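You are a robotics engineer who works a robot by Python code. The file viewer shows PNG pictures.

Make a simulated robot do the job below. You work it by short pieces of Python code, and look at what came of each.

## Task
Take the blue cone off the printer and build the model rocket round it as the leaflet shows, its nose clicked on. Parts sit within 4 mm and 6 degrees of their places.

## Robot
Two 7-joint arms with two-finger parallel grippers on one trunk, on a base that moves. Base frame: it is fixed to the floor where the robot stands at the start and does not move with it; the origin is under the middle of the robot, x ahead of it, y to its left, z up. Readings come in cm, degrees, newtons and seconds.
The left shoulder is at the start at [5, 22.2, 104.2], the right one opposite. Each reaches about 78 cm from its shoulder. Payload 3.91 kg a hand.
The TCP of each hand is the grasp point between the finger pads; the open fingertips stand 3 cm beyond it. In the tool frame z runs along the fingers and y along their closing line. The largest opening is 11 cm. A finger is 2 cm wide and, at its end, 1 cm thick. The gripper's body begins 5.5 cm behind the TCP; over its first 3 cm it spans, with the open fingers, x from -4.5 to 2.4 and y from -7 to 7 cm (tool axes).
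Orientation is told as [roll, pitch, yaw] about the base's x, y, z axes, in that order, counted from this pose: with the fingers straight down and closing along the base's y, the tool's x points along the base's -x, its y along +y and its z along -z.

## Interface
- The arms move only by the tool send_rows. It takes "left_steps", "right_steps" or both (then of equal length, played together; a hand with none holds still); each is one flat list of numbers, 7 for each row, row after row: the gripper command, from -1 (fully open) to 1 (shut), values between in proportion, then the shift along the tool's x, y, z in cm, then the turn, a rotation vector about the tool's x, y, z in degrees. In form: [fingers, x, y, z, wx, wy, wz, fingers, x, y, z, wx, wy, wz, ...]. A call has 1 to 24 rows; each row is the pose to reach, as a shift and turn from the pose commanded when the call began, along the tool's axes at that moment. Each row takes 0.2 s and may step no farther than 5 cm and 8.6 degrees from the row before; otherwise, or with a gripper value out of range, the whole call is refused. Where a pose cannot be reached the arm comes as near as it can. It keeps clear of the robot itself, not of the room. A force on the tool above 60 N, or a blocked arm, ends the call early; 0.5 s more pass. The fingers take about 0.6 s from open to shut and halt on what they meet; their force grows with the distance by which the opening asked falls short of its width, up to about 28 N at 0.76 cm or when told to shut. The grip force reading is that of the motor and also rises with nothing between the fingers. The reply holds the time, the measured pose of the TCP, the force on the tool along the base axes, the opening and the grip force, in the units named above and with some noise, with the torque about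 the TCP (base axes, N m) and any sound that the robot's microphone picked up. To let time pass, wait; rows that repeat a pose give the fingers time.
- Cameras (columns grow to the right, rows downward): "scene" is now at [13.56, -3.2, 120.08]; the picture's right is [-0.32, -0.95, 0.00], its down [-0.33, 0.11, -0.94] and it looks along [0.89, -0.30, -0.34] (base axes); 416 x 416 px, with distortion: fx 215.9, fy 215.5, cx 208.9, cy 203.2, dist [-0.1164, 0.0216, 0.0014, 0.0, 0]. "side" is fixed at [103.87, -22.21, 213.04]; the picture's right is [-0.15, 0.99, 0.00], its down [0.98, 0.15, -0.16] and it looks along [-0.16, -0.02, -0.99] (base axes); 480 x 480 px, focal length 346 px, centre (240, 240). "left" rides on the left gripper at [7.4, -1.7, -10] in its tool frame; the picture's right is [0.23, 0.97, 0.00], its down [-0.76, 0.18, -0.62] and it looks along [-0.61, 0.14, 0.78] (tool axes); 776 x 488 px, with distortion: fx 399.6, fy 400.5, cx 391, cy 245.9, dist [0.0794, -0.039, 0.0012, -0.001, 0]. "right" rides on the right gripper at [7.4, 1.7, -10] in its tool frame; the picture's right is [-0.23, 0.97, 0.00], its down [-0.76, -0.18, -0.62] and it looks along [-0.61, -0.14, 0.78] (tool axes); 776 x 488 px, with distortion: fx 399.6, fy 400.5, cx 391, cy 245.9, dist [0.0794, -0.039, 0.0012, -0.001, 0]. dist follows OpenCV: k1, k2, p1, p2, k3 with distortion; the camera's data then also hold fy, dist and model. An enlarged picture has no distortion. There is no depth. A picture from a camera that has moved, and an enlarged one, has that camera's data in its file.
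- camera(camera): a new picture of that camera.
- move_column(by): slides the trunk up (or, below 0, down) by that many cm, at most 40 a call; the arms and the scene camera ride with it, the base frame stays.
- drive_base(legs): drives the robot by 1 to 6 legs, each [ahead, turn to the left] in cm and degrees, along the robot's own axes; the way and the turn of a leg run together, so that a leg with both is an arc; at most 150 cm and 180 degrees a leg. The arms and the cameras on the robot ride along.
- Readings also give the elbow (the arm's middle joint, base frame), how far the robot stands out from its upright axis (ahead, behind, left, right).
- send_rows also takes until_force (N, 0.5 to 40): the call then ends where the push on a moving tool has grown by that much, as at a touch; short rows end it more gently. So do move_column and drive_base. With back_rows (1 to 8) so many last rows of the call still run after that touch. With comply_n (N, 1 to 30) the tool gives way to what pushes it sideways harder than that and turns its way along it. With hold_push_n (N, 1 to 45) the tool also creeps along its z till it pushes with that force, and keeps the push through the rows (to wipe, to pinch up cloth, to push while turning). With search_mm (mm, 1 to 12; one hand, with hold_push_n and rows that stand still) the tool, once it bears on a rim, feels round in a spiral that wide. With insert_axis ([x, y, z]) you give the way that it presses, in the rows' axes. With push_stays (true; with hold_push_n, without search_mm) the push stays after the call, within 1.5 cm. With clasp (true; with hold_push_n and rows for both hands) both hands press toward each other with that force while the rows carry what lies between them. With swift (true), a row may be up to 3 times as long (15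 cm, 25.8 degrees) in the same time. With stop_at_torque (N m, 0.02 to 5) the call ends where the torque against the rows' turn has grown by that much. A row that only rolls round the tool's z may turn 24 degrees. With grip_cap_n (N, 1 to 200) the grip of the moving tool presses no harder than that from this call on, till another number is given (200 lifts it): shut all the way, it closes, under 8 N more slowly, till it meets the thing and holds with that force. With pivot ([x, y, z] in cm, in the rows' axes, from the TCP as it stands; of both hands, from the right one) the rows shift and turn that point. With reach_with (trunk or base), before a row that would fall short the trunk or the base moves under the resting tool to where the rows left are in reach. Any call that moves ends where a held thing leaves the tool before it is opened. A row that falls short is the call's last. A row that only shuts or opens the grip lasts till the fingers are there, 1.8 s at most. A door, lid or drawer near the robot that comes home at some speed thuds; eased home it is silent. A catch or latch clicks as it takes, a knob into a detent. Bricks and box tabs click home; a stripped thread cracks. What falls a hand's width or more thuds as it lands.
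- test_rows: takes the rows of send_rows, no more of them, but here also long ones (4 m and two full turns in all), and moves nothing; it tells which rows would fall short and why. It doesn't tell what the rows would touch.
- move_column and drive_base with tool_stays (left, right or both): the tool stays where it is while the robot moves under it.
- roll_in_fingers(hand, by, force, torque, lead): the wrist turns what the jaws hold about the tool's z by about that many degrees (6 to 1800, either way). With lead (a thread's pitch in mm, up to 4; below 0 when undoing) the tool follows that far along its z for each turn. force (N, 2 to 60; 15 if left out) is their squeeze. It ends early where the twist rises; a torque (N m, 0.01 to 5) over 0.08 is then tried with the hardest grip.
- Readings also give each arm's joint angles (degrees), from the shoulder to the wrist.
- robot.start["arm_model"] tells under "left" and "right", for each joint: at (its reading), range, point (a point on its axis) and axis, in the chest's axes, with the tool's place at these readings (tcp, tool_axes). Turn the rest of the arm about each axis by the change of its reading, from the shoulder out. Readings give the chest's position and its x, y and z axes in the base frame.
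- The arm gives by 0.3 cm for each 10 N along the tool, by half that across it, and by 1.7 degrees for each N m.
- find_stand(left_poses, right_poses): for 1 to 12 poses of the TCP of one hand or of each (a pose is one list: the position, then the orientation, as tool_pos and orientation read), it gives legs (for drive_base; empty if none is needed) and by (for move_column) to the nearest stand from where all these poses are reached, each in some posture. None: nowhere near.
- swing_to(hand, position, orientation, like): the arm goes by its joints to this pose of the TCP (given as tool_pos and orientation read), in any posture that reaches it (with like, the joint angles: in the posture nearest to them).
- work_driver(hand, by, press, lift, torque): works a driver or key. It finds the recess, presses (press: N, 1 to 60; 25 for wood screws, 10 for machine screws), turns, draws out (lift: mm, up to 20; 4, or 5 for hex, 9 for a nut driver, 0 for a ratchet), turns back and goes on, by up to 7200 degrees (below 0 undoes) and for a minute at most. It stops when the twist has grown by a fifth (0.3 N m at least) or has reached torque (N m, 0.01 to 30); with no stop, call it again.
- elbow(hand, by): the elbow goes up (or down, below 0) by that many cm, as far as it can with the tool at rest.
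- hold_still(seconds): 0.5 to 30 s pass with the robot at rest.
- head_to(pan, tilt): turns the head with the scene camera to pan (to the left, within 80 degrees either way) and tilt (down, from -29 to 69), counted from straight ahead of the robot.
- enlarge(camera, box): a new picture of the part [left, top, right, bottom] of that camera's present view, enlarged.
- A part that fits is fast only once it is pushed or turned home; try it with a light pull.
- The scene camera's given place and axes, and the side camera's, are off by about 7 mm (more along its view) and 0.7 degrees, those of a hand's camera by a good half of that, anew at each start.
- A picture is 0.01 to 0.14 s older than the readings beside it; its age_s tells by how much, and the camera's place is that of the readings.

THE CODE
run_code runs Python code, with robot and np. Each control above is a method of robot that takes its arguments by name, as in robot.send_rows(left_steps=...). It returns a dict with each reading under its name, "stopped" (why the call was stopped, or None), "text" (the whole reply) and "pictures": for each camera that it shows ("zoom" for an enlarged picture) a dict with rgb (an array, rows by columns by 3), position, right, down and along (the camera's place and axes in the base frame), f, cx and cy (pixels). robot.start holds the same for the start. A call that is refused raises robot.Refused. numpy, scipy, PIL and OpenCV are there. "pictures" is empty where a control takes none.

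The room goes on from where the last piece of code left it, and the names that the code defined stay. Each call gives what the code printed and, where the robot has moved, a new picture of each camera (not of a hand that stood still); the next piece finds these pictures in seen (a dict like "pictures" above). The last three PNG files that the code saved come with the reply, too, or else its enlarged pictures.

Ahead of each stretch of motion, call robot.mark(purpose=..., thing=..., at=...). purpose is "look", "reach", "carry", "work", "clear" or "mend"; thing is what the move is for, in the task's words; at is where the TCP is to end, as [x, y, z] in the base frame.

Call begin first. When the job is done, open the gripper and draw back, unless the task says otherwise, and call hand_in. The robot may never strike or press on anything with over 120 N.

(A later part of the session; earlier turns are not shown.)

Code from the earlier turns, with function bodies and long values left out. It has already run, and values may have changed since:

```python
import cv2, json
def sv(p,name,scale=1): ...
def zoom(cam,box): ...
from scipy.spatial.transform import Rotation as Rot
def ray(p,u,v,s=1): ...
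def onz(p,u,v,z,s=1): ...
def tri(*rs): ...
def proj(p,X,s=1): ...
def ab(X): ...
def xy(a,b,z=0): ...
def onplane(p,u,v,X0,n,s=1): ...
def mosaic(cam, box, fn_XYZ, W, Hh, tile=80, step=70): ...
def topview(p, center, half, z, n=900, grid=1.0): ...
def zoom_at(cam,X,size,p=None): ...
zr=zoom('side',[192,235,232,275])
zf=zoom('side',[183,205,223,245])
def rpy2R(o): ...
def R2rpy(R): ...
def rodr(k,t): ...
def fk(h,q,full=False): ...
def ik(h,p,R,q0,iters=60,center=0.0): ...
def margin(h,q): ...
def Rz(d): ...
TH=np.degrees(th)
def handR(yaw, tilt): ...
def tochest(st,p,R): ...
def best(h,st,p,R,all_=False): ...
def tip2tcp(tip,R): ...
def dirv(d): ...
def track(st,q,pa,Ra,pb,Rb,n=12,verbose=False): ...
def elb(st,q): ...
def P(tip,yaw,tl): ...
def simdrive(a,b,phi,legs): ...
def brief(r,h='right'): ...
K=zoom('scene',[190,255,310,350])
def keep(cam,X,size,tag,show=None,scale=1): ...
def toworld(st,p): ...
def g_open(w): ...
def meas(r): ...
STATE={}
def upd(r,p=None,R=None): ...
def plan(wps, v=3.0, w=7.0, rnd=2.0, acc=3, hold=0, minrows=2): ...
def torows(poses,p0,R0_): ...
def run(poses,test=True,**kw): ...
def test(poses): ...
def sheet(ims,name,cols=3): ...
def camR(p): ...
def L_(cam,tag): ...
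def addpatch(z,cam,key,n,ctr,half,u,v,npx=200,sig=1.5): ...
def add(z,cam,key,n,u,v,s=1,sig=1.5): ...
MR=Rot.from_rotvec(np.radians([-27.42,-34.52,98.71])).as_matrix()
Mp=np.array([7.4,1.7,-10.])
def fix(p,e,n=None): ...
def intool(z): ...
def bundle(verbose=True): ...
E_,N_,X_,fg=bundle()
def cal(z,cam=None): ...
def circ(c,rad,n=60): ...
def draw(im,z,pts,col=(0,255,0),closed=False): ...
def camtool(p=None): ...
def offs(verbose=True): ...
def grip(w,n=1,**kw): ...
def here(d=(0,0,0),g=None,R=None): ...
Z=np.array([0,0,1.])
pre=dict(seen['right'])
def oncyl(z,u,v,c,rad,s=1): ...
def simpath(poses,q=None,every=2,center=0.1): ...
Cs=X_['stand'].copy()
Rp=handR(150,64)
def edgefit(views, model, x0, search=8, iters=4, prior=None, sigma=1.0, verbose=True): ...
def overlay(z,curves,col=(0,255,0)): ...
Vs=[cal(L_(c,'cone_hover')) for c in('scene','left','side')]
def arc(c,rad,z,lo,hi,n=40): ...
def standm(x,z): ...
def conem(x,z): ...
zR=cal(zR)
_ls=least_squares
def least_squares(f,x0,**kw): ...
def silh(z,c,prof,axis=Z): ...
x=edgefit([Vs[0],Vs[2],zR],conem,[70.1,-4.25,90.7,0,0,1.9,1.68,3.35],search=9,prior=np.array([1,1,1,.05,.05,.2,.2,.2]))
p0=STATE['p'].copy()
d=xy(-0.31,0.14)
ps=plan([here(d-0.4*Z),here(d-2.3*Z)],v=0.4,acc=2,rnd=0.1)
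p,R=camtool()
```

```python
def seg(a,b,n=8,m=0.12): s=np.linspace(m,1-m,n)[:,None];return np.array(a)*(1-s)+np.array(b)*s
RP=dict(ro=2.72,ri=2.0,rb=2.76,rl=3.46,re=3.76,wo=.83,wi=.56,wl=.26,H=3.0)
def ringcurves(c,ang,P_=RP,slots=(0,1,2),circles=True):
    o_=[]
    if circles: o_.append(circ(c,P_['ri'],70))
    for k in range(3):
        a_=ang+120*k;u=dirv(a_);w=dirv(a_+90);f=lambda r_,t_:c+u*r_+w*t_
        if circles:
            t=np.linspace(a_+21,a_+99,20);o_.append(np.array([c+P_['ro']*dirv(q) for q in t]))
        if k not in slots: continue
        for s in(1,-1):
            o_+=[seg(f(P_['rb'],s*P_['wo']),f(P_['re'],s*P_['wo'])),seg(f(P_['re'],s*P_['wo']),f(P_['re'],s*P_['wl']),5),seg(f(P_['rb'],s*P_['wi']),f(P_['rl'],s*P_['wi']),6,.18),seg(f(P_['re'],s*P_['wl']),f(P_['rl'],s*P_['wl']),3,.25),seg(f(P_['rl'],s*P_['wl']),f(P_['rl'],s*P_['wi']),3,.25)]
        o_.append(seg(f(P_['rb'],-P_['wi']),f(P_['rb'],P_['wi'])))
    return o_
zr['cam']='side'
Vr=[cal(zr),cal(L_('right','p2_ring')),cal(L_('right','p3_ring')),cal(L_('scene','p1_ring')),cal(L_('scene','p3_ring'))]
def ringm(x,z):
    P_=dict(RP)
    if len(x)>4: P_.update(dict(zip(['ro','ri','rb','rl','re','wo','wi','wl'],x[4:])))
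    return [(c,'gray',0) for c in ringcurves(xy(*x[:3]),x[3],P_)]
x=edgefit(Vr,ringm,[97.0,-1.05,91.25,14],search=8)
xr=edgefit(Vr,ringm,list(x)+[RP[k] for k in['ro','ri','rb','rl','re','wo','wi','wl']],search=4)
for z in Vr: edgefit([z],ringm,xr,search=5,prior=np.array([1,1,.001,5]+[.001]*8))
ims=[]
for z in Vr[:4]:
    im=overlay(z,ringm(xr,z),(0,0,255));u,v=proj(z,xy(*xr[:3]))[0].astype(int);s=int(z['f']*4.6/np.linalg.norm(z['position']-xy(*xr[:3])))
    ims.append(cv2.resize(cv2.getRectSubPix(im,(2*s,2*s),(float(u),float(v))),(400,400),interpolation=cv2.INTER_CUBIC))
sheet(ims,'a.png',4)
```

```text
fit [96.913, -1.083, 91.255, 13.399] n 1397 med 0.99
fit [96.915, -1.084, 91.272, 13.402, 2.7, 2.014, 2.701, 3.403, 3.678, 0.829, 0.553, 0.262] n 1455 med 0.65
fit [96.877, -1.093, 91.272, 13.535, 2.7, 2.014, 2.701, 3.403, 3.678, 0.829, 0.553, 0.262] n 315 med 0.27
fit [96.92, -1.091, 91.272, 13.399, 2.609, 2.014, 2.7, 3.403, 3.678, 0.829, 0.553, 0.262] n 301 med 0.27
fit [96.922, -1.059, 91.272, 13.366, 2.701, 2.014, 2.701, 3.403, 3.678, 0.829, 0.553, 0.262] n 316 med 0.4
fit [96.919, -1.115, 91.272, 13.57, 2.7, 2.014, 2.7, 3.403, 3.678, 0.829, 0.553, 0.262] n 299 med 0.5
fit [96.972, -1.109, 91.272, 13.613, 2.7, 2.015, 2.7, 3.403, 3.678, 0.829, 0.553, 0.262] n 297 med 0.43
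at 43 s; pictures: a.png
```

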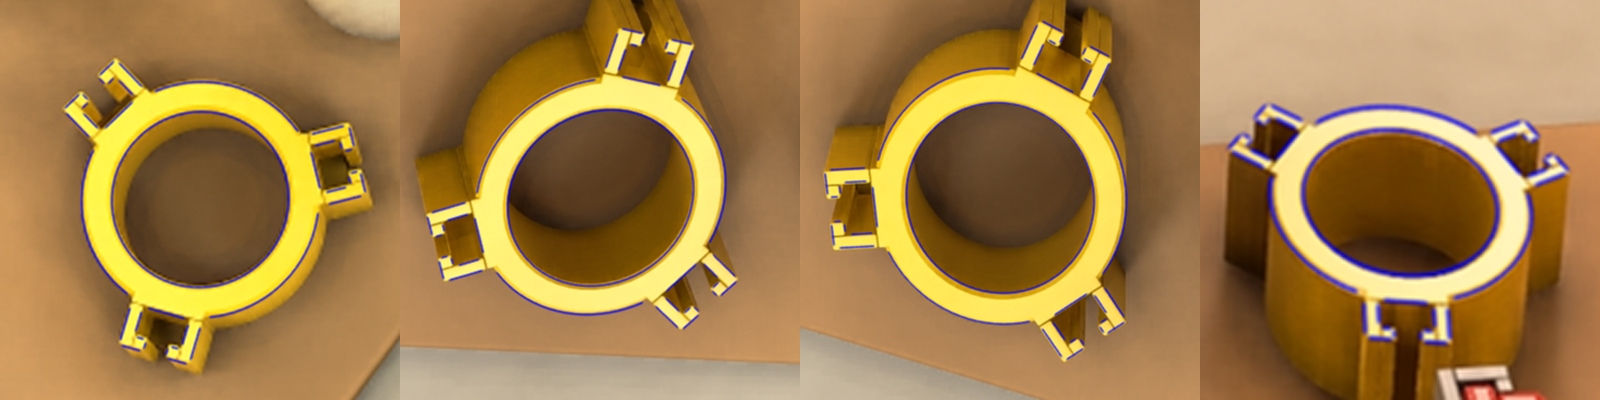

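```python
RP.update(dict(zip(['ro','ri','rb','rl','re','wo','wi','wl'],xr[4:])))
p,R=camtool();STATE['R']=Rp;STATE['p']=(STATE['p']+p)/2
robot.mark(purpose='clear',thing='blue cone',at=(STATE['p']-4*Rp[:,2]+6*Z).round(1).tolist())
r=grip(7.5)
Cr=xy(*xr[:3]);Rr=handR(163.4,30);Pr=tip2tcp(Cr-1.7*Z+0.49*dirv(253.4),Rr)
robot.mark(purpose='reach',thing='yellow ring',at=Pr.round(1).tolist())
ps=plan([here(-5*Rp[:,2]+3*Z,8.0),(xy(84,-5,110),handR(157,45),8.0),(Pr+14*Z+xy(-1,0),Rr,8.0),(Pr+1.0*Z*0,Rr,8.0)],v=3.2,rnd=3,acc=4)
simpath(ps);test(ps);print([ab(p[0]+3*p[1][:,2]).round(1).tolist() for p in ps])
r=run(ps);o=offs()
zR=dict(robot.camera(camera='right')['pictures']['right']);zR['cam']='right';zR=cal(zR)
x=edgefit([zR],ringm,xr,search=8,prior=np.array([1,1,1,5]+[.001]*8));p,R=camtool();print('ring top centre in tool',R.T@(xy(*x[:3])-p),'wanted',Rr.T@(Cr-Pr))
sv(overlay(zR,ringm(x,zR),(0,0,255)),'a.png')
```

```text
stopped: None | t 43.5
 tcp ab [70.4  -4.56 99.11] ori [-0.2, 64.1, -50.6] F [-0.1, -0.2, 0.1] T [0.0, 0.02, 0.0] open 7.46 grip 0.1
 q [28.5, 52.3, -46.4, 117.2, -144.1, 33.2, 22.3] chest [ 76.84 -55.1  122.17] hd 112.8
 >> ["right joints allow a turn about the tool's z of: [200.0, -230.0]", 'stops so far: 1']
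sim min margin 15 at 4 / 18 end [ 22.07  84.43 -43.42  98.47 -74.49  47.9  -50.37] elbow [121.52 -27.67 118.81]
18 rows: every row is in reach
[[68.6, -3.4, 98.3], [69.4, -3.9, 99.4], [70.7, -4.6, 101.1], [72.8, -5.1, 103.1], [75.4, -5.0, 104.6], [78.0, -4.6, 105.9], [80.8, -4.3, 107.1], [83.8, -3.8, 107.2], [86.7, -3.3, 106.4], [89.7, -2.7, 105.5], [92.6, -2.2, 104.5], [95.2, -1.7, 102.9], [96.0, -1.6, 100.1], [96.2, -1.6, 97.1], [96.5, -1.6, 94.1], [96.6, -1.6, 91.8], [96.7, -1.6, 90.3], [96.8, -1.6, 89.6]]
stopped: None | t 47.5
 tcp ab [98.19 -2.15 92.26] ori [0.0, 29.9, -37.2] F [-0.1, 0.3, 0.2] T [-0.02, -0.01, 0.0] open 7.98 grip 0.2
 q [27.3, 85.4, -49.4, 98.9, -73.5, 47.1, -50.6] chest [ 76.85 -55.1  122.17] hd 112.8
 >> ["right joints allow a turn about the tool's z of: [220.0, -120.0]", 'stops so far: 1']
 cmd-meas [ 0.08  0.15 -0.09] [ 0.06  0.08 -0.02]
 cam-cmd ab [ 0.16 -0.21 -0.  ] rot [-0.16 -0.09  0.02]
fit [96.946, -1.231, 91.431, 13.436, 2.682, 1.998, 2.701, 3.403, 3.678, 0.829, 0.553, 0.262] n 310 med 0.18
ring top centre in tool [1.06 0.52 1.45] wanted [0.85 0.49 1.53]
at 48 s; pictures: scene, right, side, a.png
```

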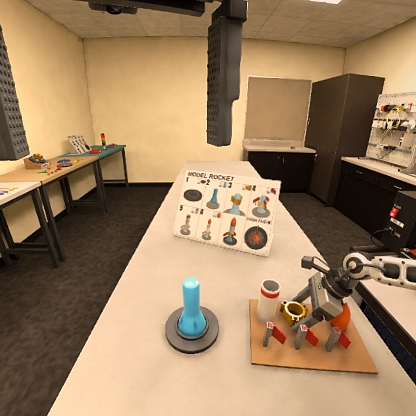

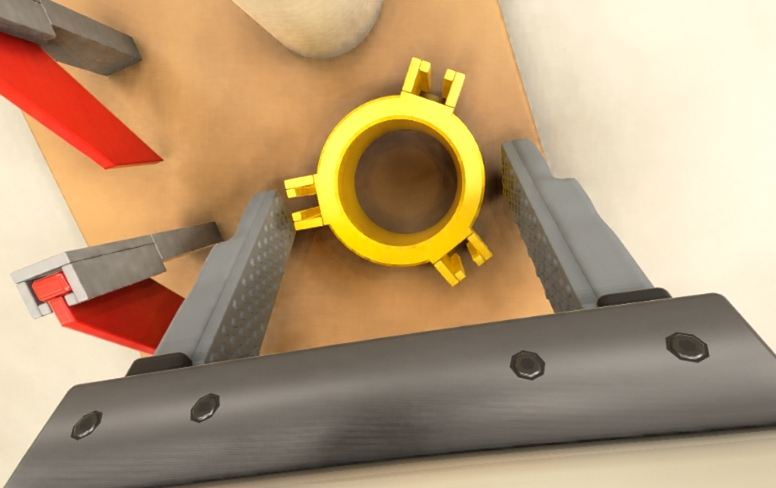

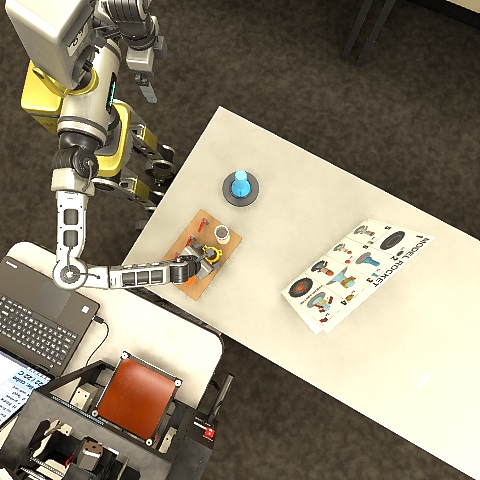

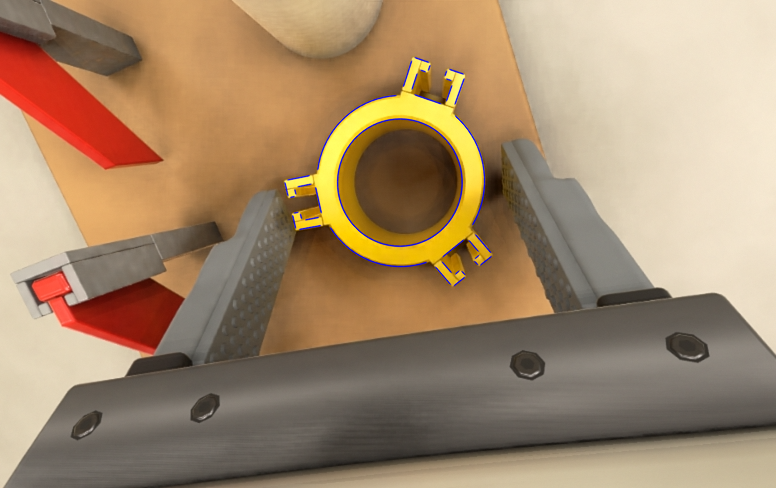

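```python
r=grip(0)
Vc=[cal(keep(c,Cs+[0,0,6],s,'cone_alone')) for c,s in(('scene',90),('left',190),('side',55))]
def conem(x,z):
    c=xy(x[0],x[1],x[2]);ax=np.array(xy(x[3],x[4],1));ax/=np.linalg.norm(ax)
    s=silh(z,c,[(h,x[5]) for h in np.linspace(7,13.5,25)],ax)
    return [(s[0],'blue',0),(s[1],'blue',0),(arc(c+ax*14.6,x[6],z,130,230),'blue',0)]
xc=edgefit([Vc[0],Vc[2]],conem,[70,-4.2,88.5,0,0,1.92,1.7],search=7,prior=np.array([1,1,1,.001,.001,.1,.01]))
edgefit([Vc[1]],conem,xc+[-.5,.25,0,0,0,0,0],search=12,prior=np.array([1,1,.001,.001,.001,.1,.01]))
for z in Vc: edgefit([z],standm,[70,-4.2,6.85,87.4],search=14,prior=np.array([1,1,.1,.01]))
sheet([overlay(Vc[0],conem(xc,Vc[0])),overlay(Vc[2],conem(xc,Vc[2]))],'a.png',2)
Cc=xy(xc[0],xc[1],xc[2])
# unwrap flare to find the grooves
def unwrap(z,c):
    t=np.arange(0,360,.5);h=np.linspace(4.6,1.6,90);rad=np.interp(h,[1.2,5.3],[3.3,1.95]);X=c+np.stack([np.array([dirv(q) for q in t])*ri+hi*Z for hi,ri in zip(h,rad)])
    uv=proj(z,X.reshape(-1,3)).reshape(len(h),len(t),2).astype(np.float32)-.5;return cv2.remap(z['rgb'],uv[...,0],uv[...,1],cv2.INTER_CUBIC)
sheet([unwrap(Vc[0],Cc),unwrap(Vc[2],Cc),unwrap(Vc[1],Cc+xy(-.53,.25))],'b.png',1)
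```

```text
stopped: None | t 48.5
 tcp ab [98.16 -2.24 92.37] ori [0.0, 29.8, -37.2] F [0.2, 0.0, 0.7] T [-0.01, 0.02, 0.02] open 6.26 grip 28.1
 q [27.3, 85.5, -49.3, 99.0, -73.6, 47.2, -50.4] chest [ 76.84 -55.1  122.17] hd 112.8
 >> ["right joints allow a turn about the tool's z of: [220.0, -120.0]", 'stops so far: 1']
fit [70.059, -4.069, 88.213, -0.0, -0.0, 1.949, 1.953] n 166 med 0.31
fit [69.548, -3.824, 88.213, 0.0, -0.0, 1.962, 1.947] n 97 med 0.28
fit [69.982, -4.133, 6.856, 87.4] n 75 med 0.09
fit [69.457, -3.924, 6.875, 87.4] n 61 med 0.09
fit [69.836, -4.276, 6.84, 87.4] n 81 med 0.08
at 49 s; pictures: scene, right, side, a.png, b.png
```

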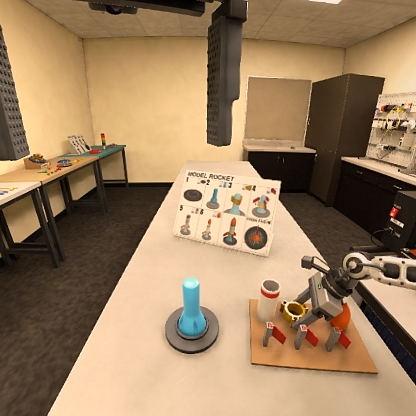

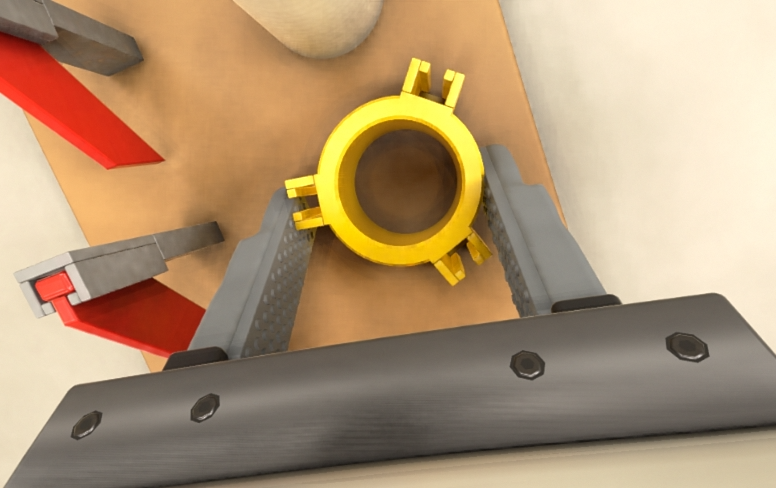

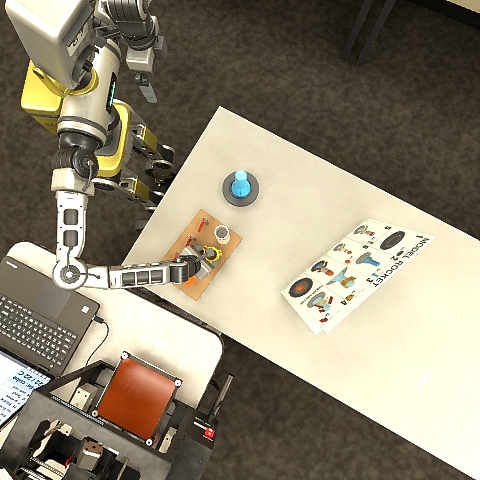

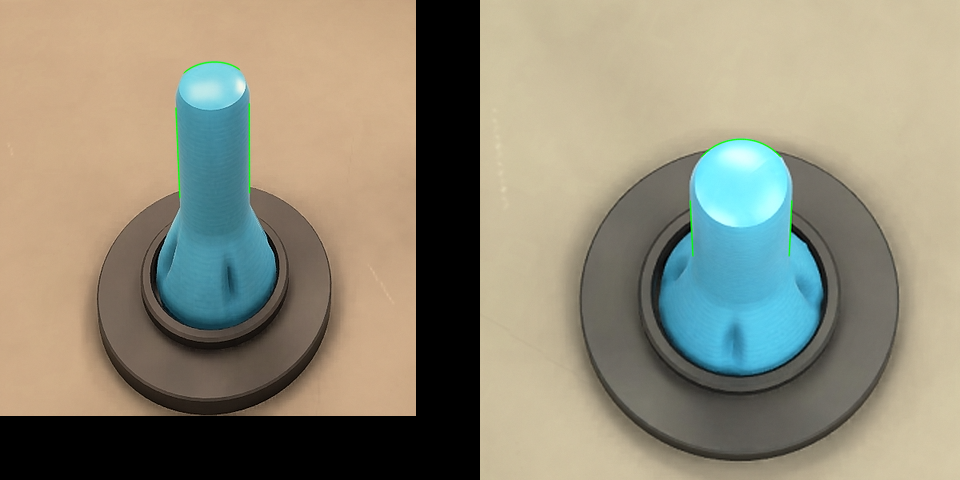

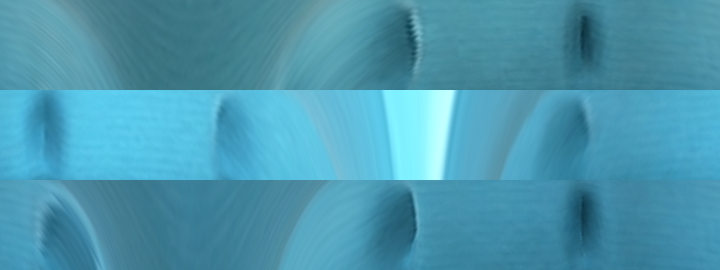

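```python
Cc=xy(70.06,-4.07,88.45);st=(76.85,-55.1,112.8,122.17)
for yaws in ((291.5,171.5,51.5),(261.5,141.5,21.5)):
    for yw in yaws:
        for tl in (15,):
            Rf=handR(yw,tl);Pf=tip2tcp(Cc+5.2*Z-5.4*dirv(yw),Rf)
            ps=plan([here(16*Z),(Pf+8*Z+(STATE['p']+16*Z-Pf-8*Z)*.5,handR((163.4+yw)/2,20),0),(Pf+8*Z,Rf,0),(Pf,Rf,0)],v=3.5)
            print(yw,tl,end=' ');simpath(ps);test(ps)
```

```text
291.5 15 sim min margin 14 at 22 / 27 end [  84.88    9.24  -97.42   36.47  -79.23   94.24 -151.71] elbow [ 86.54 -13.55 119.26]
27 rows: every row is in reach
171.5 15 sim min margin 24 at 10 / 15 end [  64.52   49.92  -70.52  103.   -103.47   78.23   -8.99] elbow [107.95 -16.12 113.91]
15 rows: every row is in reach
51.5 15 sim min margin 15 at 16 / 25 end [  90.05   18.46 -103.71   90.56 -100.94   86.8   135.03] elbow [ 91.2  -12.35 121.72]
25 rows: every row is in reach
261.5 15 sim min margin 17 at 12 / 23 end [  83.55   21.58  -92.87   50.23  -78.29   89.73 -120.73] elbow [ 92.84 -12.35 118.88]
23 rows: every row is in reach
141.5 15 sim min margin 22 at 11 / 16 end [  66.5    48.64  -75.67  112.55 -113.74   79.88   33.5 ] elbow [107.22 -15.68 114.2 ]
16 rows: every row is in reach
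21.5 15 sim min margin 14 at 16 / 29 end [  91.68   10.4  -107.31   72.38  -90.05   87.67  153.18] elbow [ 87.14 -13.22 122.44]
29 rows: every row is in reach
at 49 s; pictures: scene, side
```

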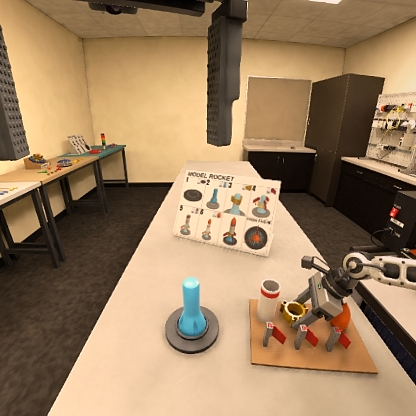

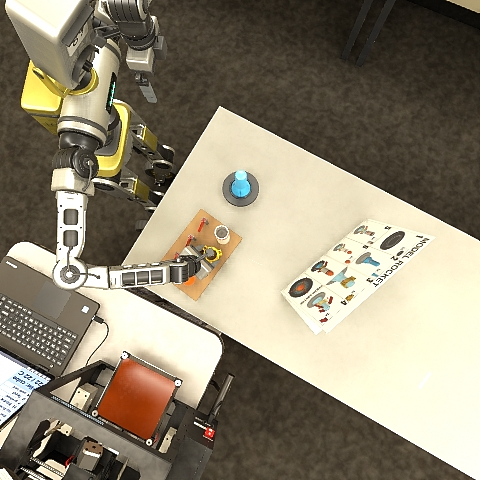

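```python
def cmdcam(z):
    q=dict(z);q['cam']='right';q['position']=STATE['p']+STATE['R']@Mp;q['right'],q['down'],q['along']=(STATE['R']@MR).T;return fix(q,E_['right'])
def rpic(): return cmdcam(robot.camera(camera='right')['pictures']['right'])
def rzoom(box): return cmdcam(zoom('right',box))
zR=rpic();x=edgefit([zR],ringm,xr,search=8,prior=np.array([1,1,1,5]+[.001]*8))
ring_t=STATE['R'].T@(xy(*x[:3])-STATE['p']);print(ring_t)
Rq=handR(141.5,30);Ph=np.r_[Cc[:2],103.1+3.1+1.2]-Rq@ring_t
robot.mark(purpose='carry',thing='yellow ring',at=(Ph-10.5*Z).round(1).tolist())
ps=plan([here(8*Z),here(16*Z+xy(-4,0)),(Ph+2.0*Z+xy(3,0),Rq,0),(Ph,Rq,0)],v=3.2,rnd=2.5,acc=3)
simpath(ps);print([ab(p[0]+p[1]@ring_t-3.1*Z).round(1).tolist() for p in ps])
r=run(ps);o=offs()
zz=rzoom([270,40,560,222+70]);sv(zz,'a.png')
sv(keep('scene',Cc+[0,0,14],70,'ring_hover'),'b.png',1.5)
```

```text
fit [96.785, -1.023, 91.347, 13.543, 2.699, 2.013, 2.701, 3.403, 3.678, 0.829, 0.553, 0.262] n 311 med 0.3
[1.01 0.51 1.53]
sim min margin 26 at 10 / 15 end [  72.91   46.54  -64.28  114.75 -112.71   82.02   34.73] elbow [106.   -14.57 116.6 ]
[[96.8, -1.0, 89.3], [96.8, -1.0, 91.4], [96.8, -1.0, 94.5], [96.1, -1.0, 97.5], [94.8, -1.0, 100.3], [93.3, -1.0, 103.0], [90.6, -1.3, 104.5], [87.7, -1.8, 104.8], [84.7, -2.3, 105.1], [81.7, -2.7, 105.4], [78.7, -3.2, 105.7], [75.7, -3.6, 106.0], [72.8, -4.0, 105.8], [70.9, -4.1, 104.9], [70.1, -4.1, 104.3]]
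stopped: None | t 52.0
 tcp ab [ 71.01  -5.48 108.33] ori [-0.1, 30.3, -59.2] F [1.1, 0.6, -0.1] T [0.02, -0.02, -0.01] open 6.26 grip 27.7
 q [63.6, 42.6, -52.1, 114.8, -117.3, 89.3, 31.3] chest [ 76.8  -55.1  122.18] hd 112.8
 >> ["right joints allow a turn about the tool's z of: [160.0, -210.0]", 'stops so far: 1']
 cmd-meas [ 0.01 -0.02 -0.11] [-0.21 -0.23  0.03]
 cam-cmd ab [-0.06 -0.02 -0.17] rot [ 0.2   0.3  -0.05]
at 52 s; pictures: scene, right, side, a.png, b.png
```

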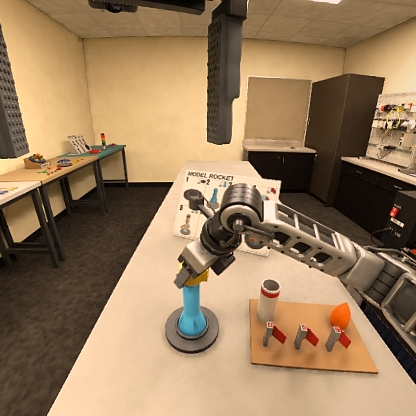

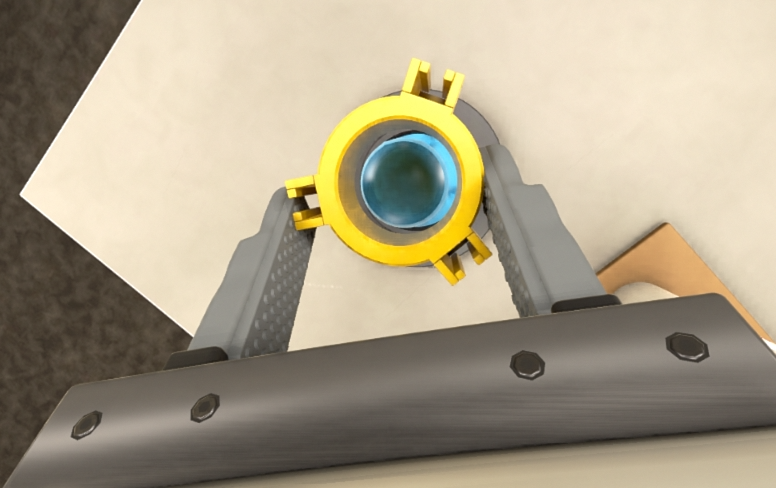

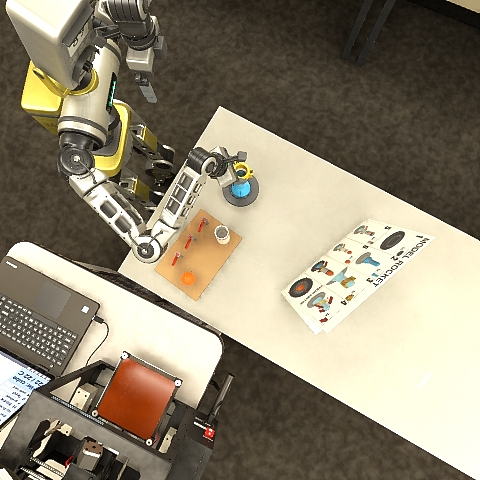

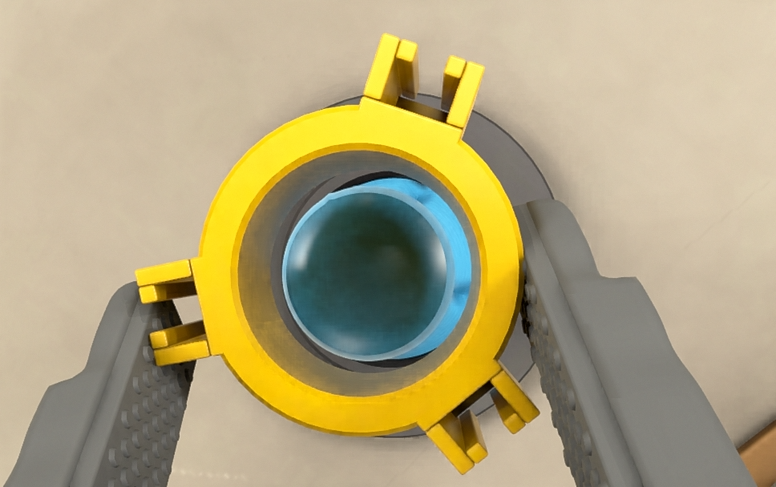

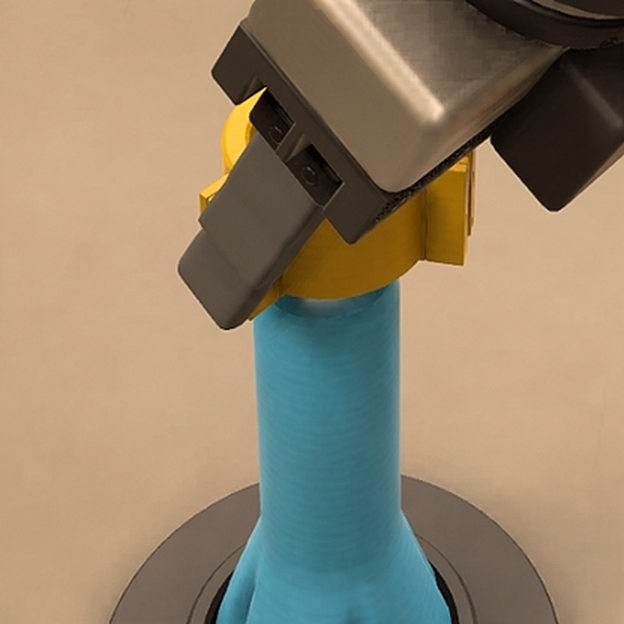

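```python
def ringm6(x,z):
    c=xy(*x[:3]);Rt=Rot.from_rotvec(xy(x[4],x[5])*np.pi/180).as_matrix()
    return [((cv-c)@Rt.T+c,'gray',0) for cv in ringcurves(c,x[3],RP)]
c_=ab(STATE['p']+STATE['R']@ring_t)
xq=edgefit([zz],ringm6,list(c_)+[231.5,0,0],search=10)
xb=edgefit([zz],lambda x,z:[(circ(xy(x[0],x[1],xq[2]-3.05),x[2]),'gray',0)],[xq[0],xq[1],2.0],search=6)
xt=edgefit([zz],lambda x,z:[(circ(xy(x[0],x[1],103.1),x[2]),'gray',1)],[70.06,-4.07,1.72],search=8)
xt2=edgefit([zz],lambda x,z:[(circ(xy(x[0],x[1],103.1),x[2]),'gray',-1)],[70.06,-4.07,1.72],search=8)
sv(overlay(zz,ringm6(xq,zz)+[circ(xy(xb[0],xb[1],xq[2]-3.05),xb[2]),circ(xy(xt[0],xt[1],103.1),xt[2]),circ(xy(xt2[0],xt2[1],103.1),xt2[2])],(255,0,0))[100:440,180:560],'a.png',2)
```

```text
fit [70.052, -4.073, 107.388, 231.763, 0.373, -0.829] n 275 med 0.5
fit [70.031, -4.081, 2.039] n 47 med 0.12
fit [70.168, -4.122, 1.844] n 14 med 0.76
fit [69.927, -4.247, 1.761] n 56 med 0.11
at 52 s; pictures: a.png
```

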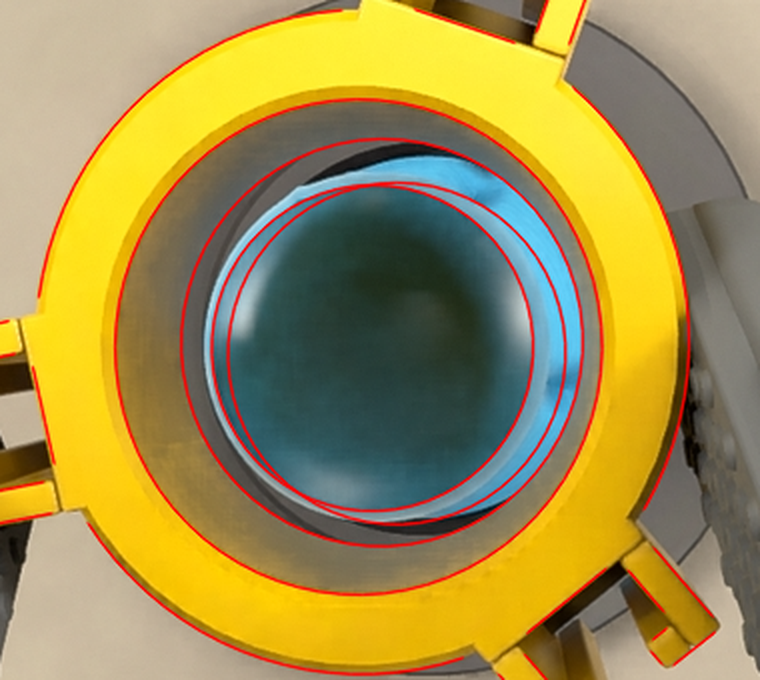

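```python
p0=STATE['p'].copy();d=xy(-0.11,-0.17)
ps=plan([here(d-0.6*Z),here(d-11.2*Z)],v=0.5,acc=1,rnd=0.1);print(len(ps))
def fixstop(r,pa,pb,R):
    # after a touch the commanded pose lies on the line
    if r['stopped']:
        mp=(meas(r)[0]+camtool()[0])/2;u=(pb-pa)/np.linalg.norm(pb-pa);STATE['p']=pa+u*((mp-pa)@u);STATE['R']=R
r=run(ps,until_force=4);fixstop(r,p0+d,p0+d-11*Z,Rq);print('sunk',p0[2]-STATE['p'][2])
sv(keep('scene',Cc+[0,0,7],80,'ring_set'),'a.png',1.5)
```

```text
23
stopped: stopped in row 23 (right hand): the force on the tool changed by as much as was asked; the commanded pose now lies on the row's line, as far along as the tool got | t 57.1
 tcp ab [71.02 -5.6  97.82] ori [-0.1, 30.3, -59.2] F [-0.5, 0.2, 0.4] T [0.03, 0.03, 0.0] open 6.26 grip 27.5
 q [51.1, 43.9, -58.0, 113.4, -129.3, 76.4, 30.6] chest [ 76.81 -55.12 122.17] hd 112.8
 >> ["right joints allow a turn about the tool's z of: [180.0, -220.0]", 'stops so far: 1', "stopped in row 23 (right hand): the force on the tool changed by as much as was asked; the commanded pose now lies on the row's line, as far along as the tool got"]
 cmd-meas [0. 0. 0.] [0. 0. 0.]
sunk 10.425151229285035
at 57 s; pictures: scene, right, side, a.png
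```

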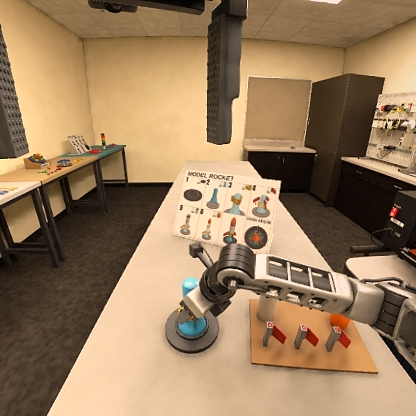

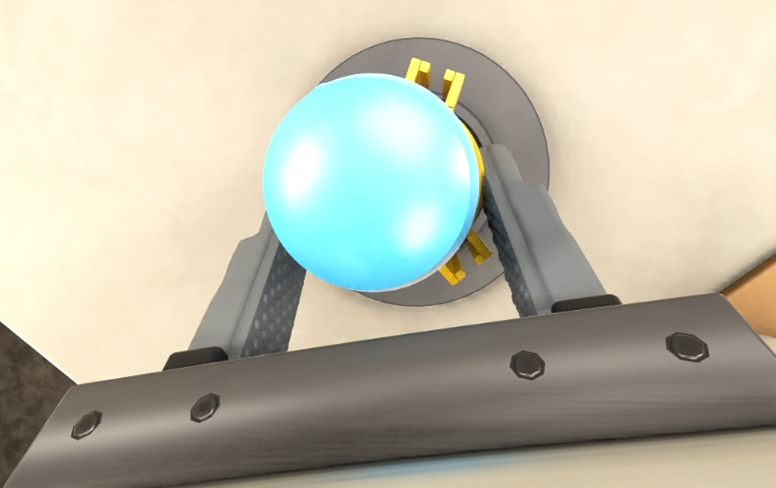

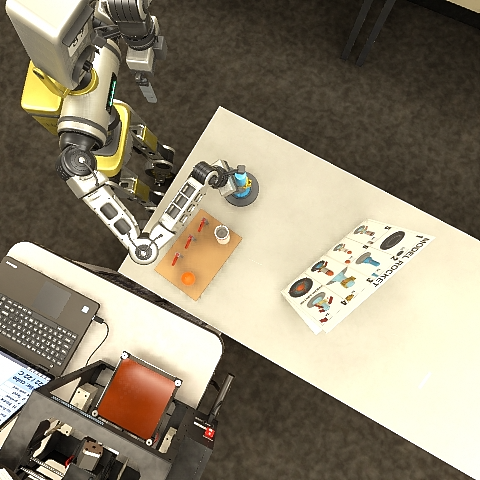

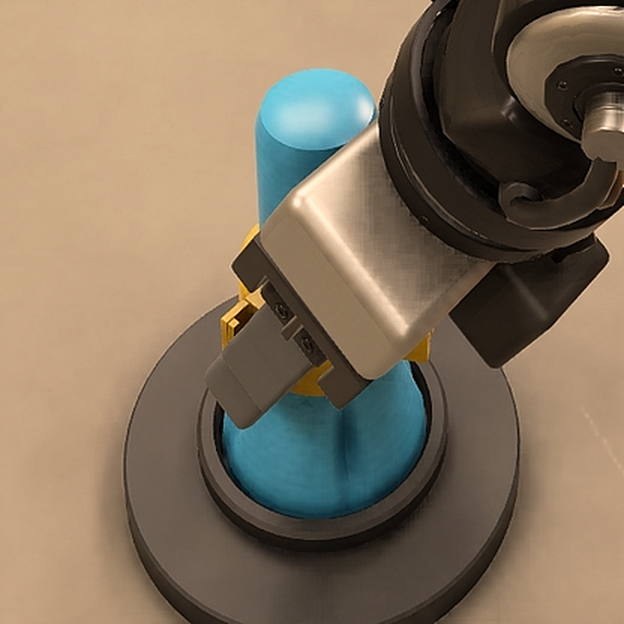

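```python
K['cam']='scene';Kc=fix(K,E_['scene'],N_['scene','p1']);fa=np.degrees(np.arctan2(*(X_['f3']-X_['f1'])[[1,0]]))-TH;print(fa)
for n,uvs in (('f1',[(171,441),(251,510),(243,558),(160,503)]),('f2',[(364,428),(441,497),(432,545),(356,490)]),('f3',[(554,416),(627,484),(614,531),(545,478)])):
    c=X_[n];print(n,[ (np.array([(onplane(Kc,*uv,c-0.2*dirv(fa+90),dirv(fa+90),2)-c)@w for w in (dirv(fa),Z)])).round(2).tolist() for uv in uvs])
FP=dict(hu=.275,hw=.5,bt=.2,u1=1.0,u2=4.7,z2=2.6,z3=5.3,H=2.8)
def holdercurves(c,ang,x=None):
    u=dirv(ang);w=dirv(ang+90);f=lambda r_,t_:c+u*r_+w*t_;rb,rl,re,wo,wi=-.35,.35,.63,.83,.553;r0=-.63
    o_=[seg(f(r0,-wo),f(r0,wo)),seg(f(rb,-wi),f(rb,wi))]
    for s in(1,-1): o_+=[seg(f(r0,s*wo),f(re,s*wo)),seg(f(rb,s*wi),f(rl,s*wi),6),seg(f(re,s*wo),f(re,s*.3),4)]
    return o_
def fincurves(c,ang,Rt=np.eye(3),P_=FP,z=None,parts='hb'):
    u=Rt@dirv(ang);w=Rt@dirv(ang+90);zz_=Rt@Z;f=lambda r_,t_,h=0:c+u*r_+w*t_+zz_*h;hu,hw,bt=P_['hu'],P_['hw'],P_['bt'];o_=[]
    if 'h' in parts:
        o_.append(seg(f(-hu,-hw),f(-hu,hw),8,.2))
        for s in(1,-1): o_+=[seg(f(-hu,s*hw),f(hu,s*hw),5,.25),seg(f(hu,s*hw),f(hu,s*bt),3,.3)]
    if 'b' in parts:
        for s in(1,-1): o_+=[seg(f(hu,s*bt),f(P_['u1'],s*bt),5,.15),seg(f(P_['u1'],s*bt),f(P_['u2'],s*bt,-P_['z2']),14,.05)]
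    return o_
Vf={'f1':[L_('side','p2_tube'),L_('scene','p1_tube'),L_('scene','p3_tube'),zf],'f2':[L_('side','p2_ring'),L_('scene','p1_ring'),L_('scene','p3_ring'),L_('right','p2_ring'),L_('right','p1_ring')],'f3':[L_('side','p2_nose'),L_('scene','p1_nose'),L_('scene','p3_nose'),L_('right','p2_nose'),L_('right','p1_nose')]}
zf['cam']='side';HOLD={};ims=[]
for n,V in Vf.items():
    V=[cal(z) for z in V];HOLD[n]=edgefit(V,lambda x,z:[(c,'gray',0) for c in holdercurves(xy(*x[:3]),x[3])],list(ab(X_[n]))+[fa],search=4)
z=cal(L_('right','p2_nose'));sv(z,'a.png')
zq=dict(pre);
```

```text
-6.894192088435808
f1 [[1.05, 0.05], [4.25, -3.74], [4.05, -6.26], [0.7, -3.04]]
f2 [[0.94, 0.04], [4.3, -3.79], [4.18, -6.34], [0.86, -3.1]]
f3 [[0.87, 0.01], [4.34, -3.81], [4.17, -6.32], [0.91, -3.17]]
fit [87.726, -8.827, 95.121, -7.271] n 198 med 0.32
fit [95.205, -9.763, 95.169, -6.185] n 168 med 0.46
fit [102.652, -10.684, 95.166, -7.058] n 222 med 0.4
at 57 s; pictures: a.png
```

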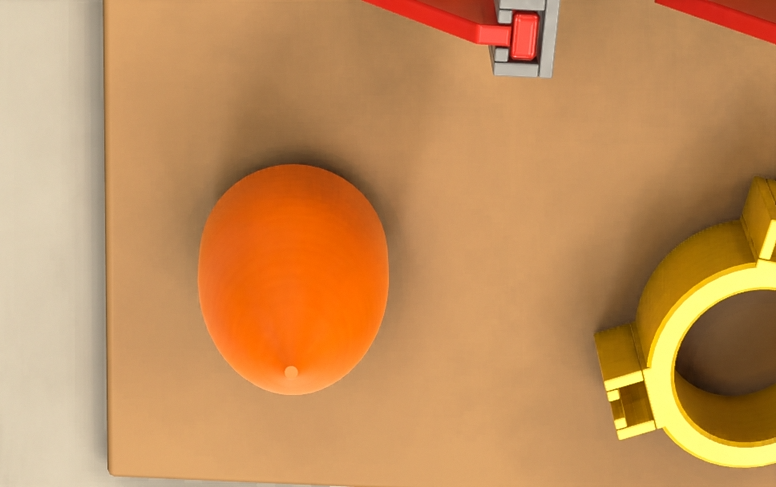

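```python
robot.mark(purpose='clear',thing='yellow ring',at=(STATE['p']-6*Rq[:,2]+2*Z).round(1).tolist())
r=grip(8.0)
FA=-6.9
def fingrasp(n):
    c=xy(*HOLD[n][:3]);R=handR(FA+180,20);return tip2tcp(c+2.5*dirv(FA)-3.9*Z,R),R
Pf,Rf=fingrasp('f1')
robot.mark(purpose='reach',thing='first fin',at=Pf.round(1).tolist())
ps=plan([here(-4*Rq[:,2]+xy(1.5,-1,2),8.0),(xy(82,-9,105),handR(158,25),4.5),(Pf+8*Z,Rf,2.4),(Pf,Rf,2.4)],v=2.8,rnd=2.5,acc=4)
simpath(ps);print([ab(p[0]+3*p[1][:,2]).round(1).tolist() for p in ps])
r=run(ps);o=offs()
zz=rzoom([290,60,500,192+80]);xh=edgefit([zz],lambda x,z:[(c,'gray',0) for c in holdercurves(xy(*x[:3]),x[3])],HOLD['f1'],search=20,iters=5)
sv(overlay(zz,holdercurves(xy(*xh[:3]),xh[3])),'a.png')
```

```text
stopped: None | t 57.7
 tcp ab [71.01 -5.62 97.81] ori [-0.1, 30.3, -59.2] F [-0.4, 0.8, 0.1] T [-0.02, 0.0, 0.04] open 7.96 grip 0.0
 q [51.1, 43.9, -58.0, 113.4, -129.3, 76.4, 30.6] chest [ 76.8  -55.1  122.18] hd 112.8
 >> ["right joints allow a turn about the tool's z of: [180.0, -220.0]", 'stops so far: 1']
sim min margin 19 at 6 / 15 end [ 49.86  82.69 -68.24 118.13 -93.51  58.38 -27.96] elbow [120.54 -26.13 119.11]
[[70.0, -5.0, 95.7], [70.7, -5.4, 96.8], [71.6, -6.1, 98.4], [73.2, -6.9, 100.3], [75.6, -7.5, 101.2], [78.1, -8.0, 101.7], [80.7, -8.4, 102.0], [83.3, -8.7, 101.5], [85.9, -8.9, 100.6], [88.4, -9.0, 99.8], [90.1, -9.1, 97.8], [90.2, -9.1, 95.2], [90.2, -9.1, 93.2], [90.2, -9.1, 91.9], [90.2, -9.1, 91.2]]
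stopped: None | t 61.1
 tcp ab [91.14 -9.28 94.05] ori [0.2, 20.0, -27.6] F [0.2, -0.1, 0.1] T [0.03, -0.01, 0.0] open 2.34 grip 0.1
 q [34.9, 81.8, -52.1, 118.6, -95.0, 60.6, -27.5] chest [ 76.8  -55.1  122.18] hd 112.8
 >> ["right joints allow a turn about the tool's z of: [200.0, -140.0]", 'stops so far: 1']
 cmd-meas [ 0.09 -0.   -0.01] [-0.17  0.09  0.14]
 cam-cmd ab [-0.02 -0.09 -0.16] rot [-0.04 -0.12 -0.25]
fit [87.716, -8.82, 95.315, -6.868] n 51 med 0.36
at 61 s; pictures: scene, right, side, a.png
```

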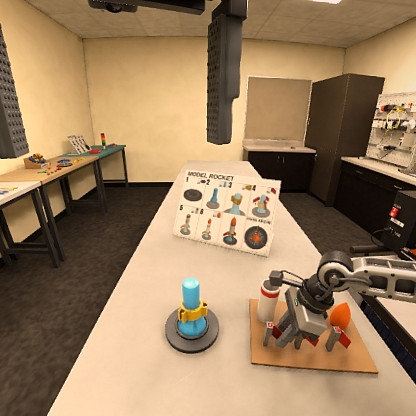

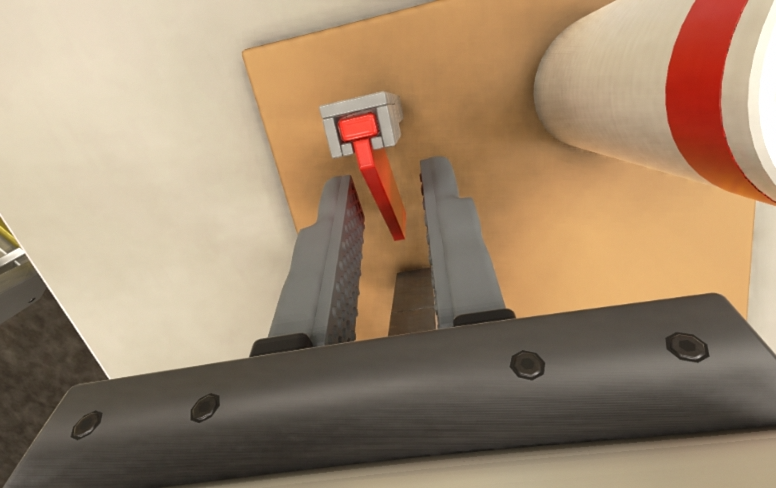

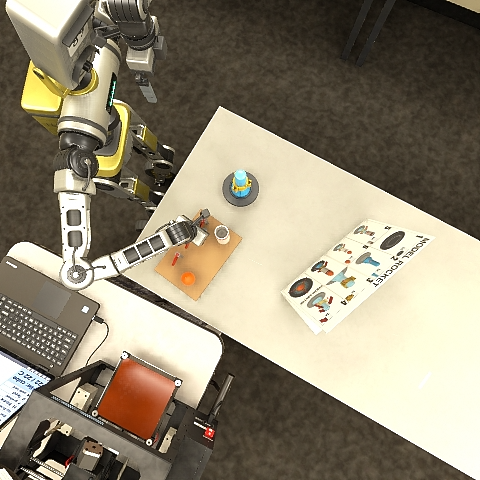

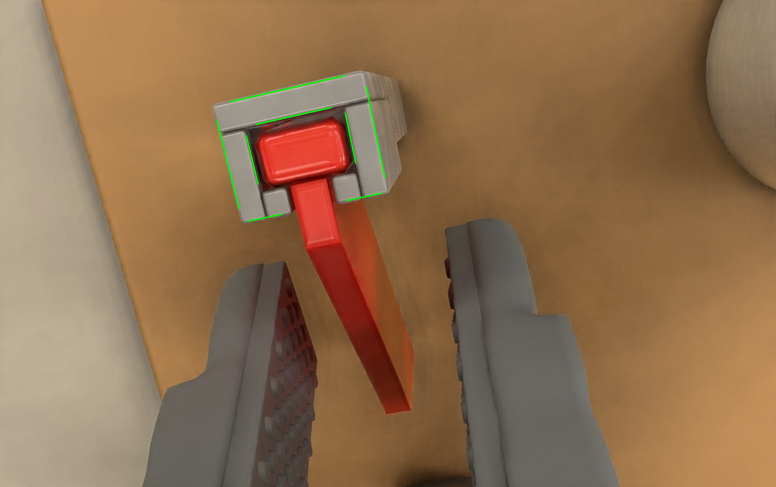

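```python
zpre=zz
r=grip(0)
zz=rzoom([290,60,500,272]);sv(zz,'a.png')
def ringvis(x,z,H=6.15):
    # ring top edges not hidden by the stem
    out=[];c=xy(*x[:3])
    for cv,ch,pol in ringm6(x,z)[1:]:
        out.append((cv,ch,pol))
    return out
def hidden(z,pts,c,top,rad=2.0):
    o=z['position'];ts=np.linspace(0,1,30)[:,None,None];Q=pts[None]+ts*((o-pts)*((top-pts[:,2])/(o[2]-pts[:,2]))[:,None])[None]
    return (np.linalg.norm(Q[...,:2]-c[:2],axis=2)<rad).any(0)
def fitring(V,x0,search=7,prior=None,extra=None):
    masks={}
    for z in V:
        masks[id(z)]=[~hidden(z,cv,xy(*x0[:3]),103.1,2.15).any() for cv,_,_ in ringm6(x0,z)];masks[id(z)][0]=False
    m=lambda x,z:[c for c,k in zip(ringm6(x,z),masks[id(z)]) if k]
    return edgefit(V,m,x0,search=search,prior=np.array([1,1,1,10,1,1.]) if prior is None else prior),m
Vr=[cal(keep(c,xy(70,-4.2,96),s,'ring_alone')) for c,s in(('scene',60),('side',45))]
xR,m=fitring(Vr,[69.95,-4.2,96.95,231.7,0,0])
sheet([overlay(z,m(xR,z),(255,0,0)) for z in Vr],'b.png',2)
```

```text
stopped: None | t 61.6
 tcp ab [91.13 -9.28 94.04] ori [0.2, 20.0, -27.6] F [0.0, 0.1, -1.2] T [0.01, 0.0, -0.01] open 0.31 grip 28.1
 q [34.9, 81.8, -52.1, 118.6, -95.0, 60.6, -27.5] chest [ 76.8  -55.1  122.18] hd 112.8
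 >> ["right joints allow a turn about the tool's z of: [200.0, -140.0]", 'stops so far: 1']
fit [70.045, -4.305, 96.862, 232.164, 1.077, 1.27] n 271 med 0.42
at 62 s; pictures: scene, right, side, a.png, b.png
```

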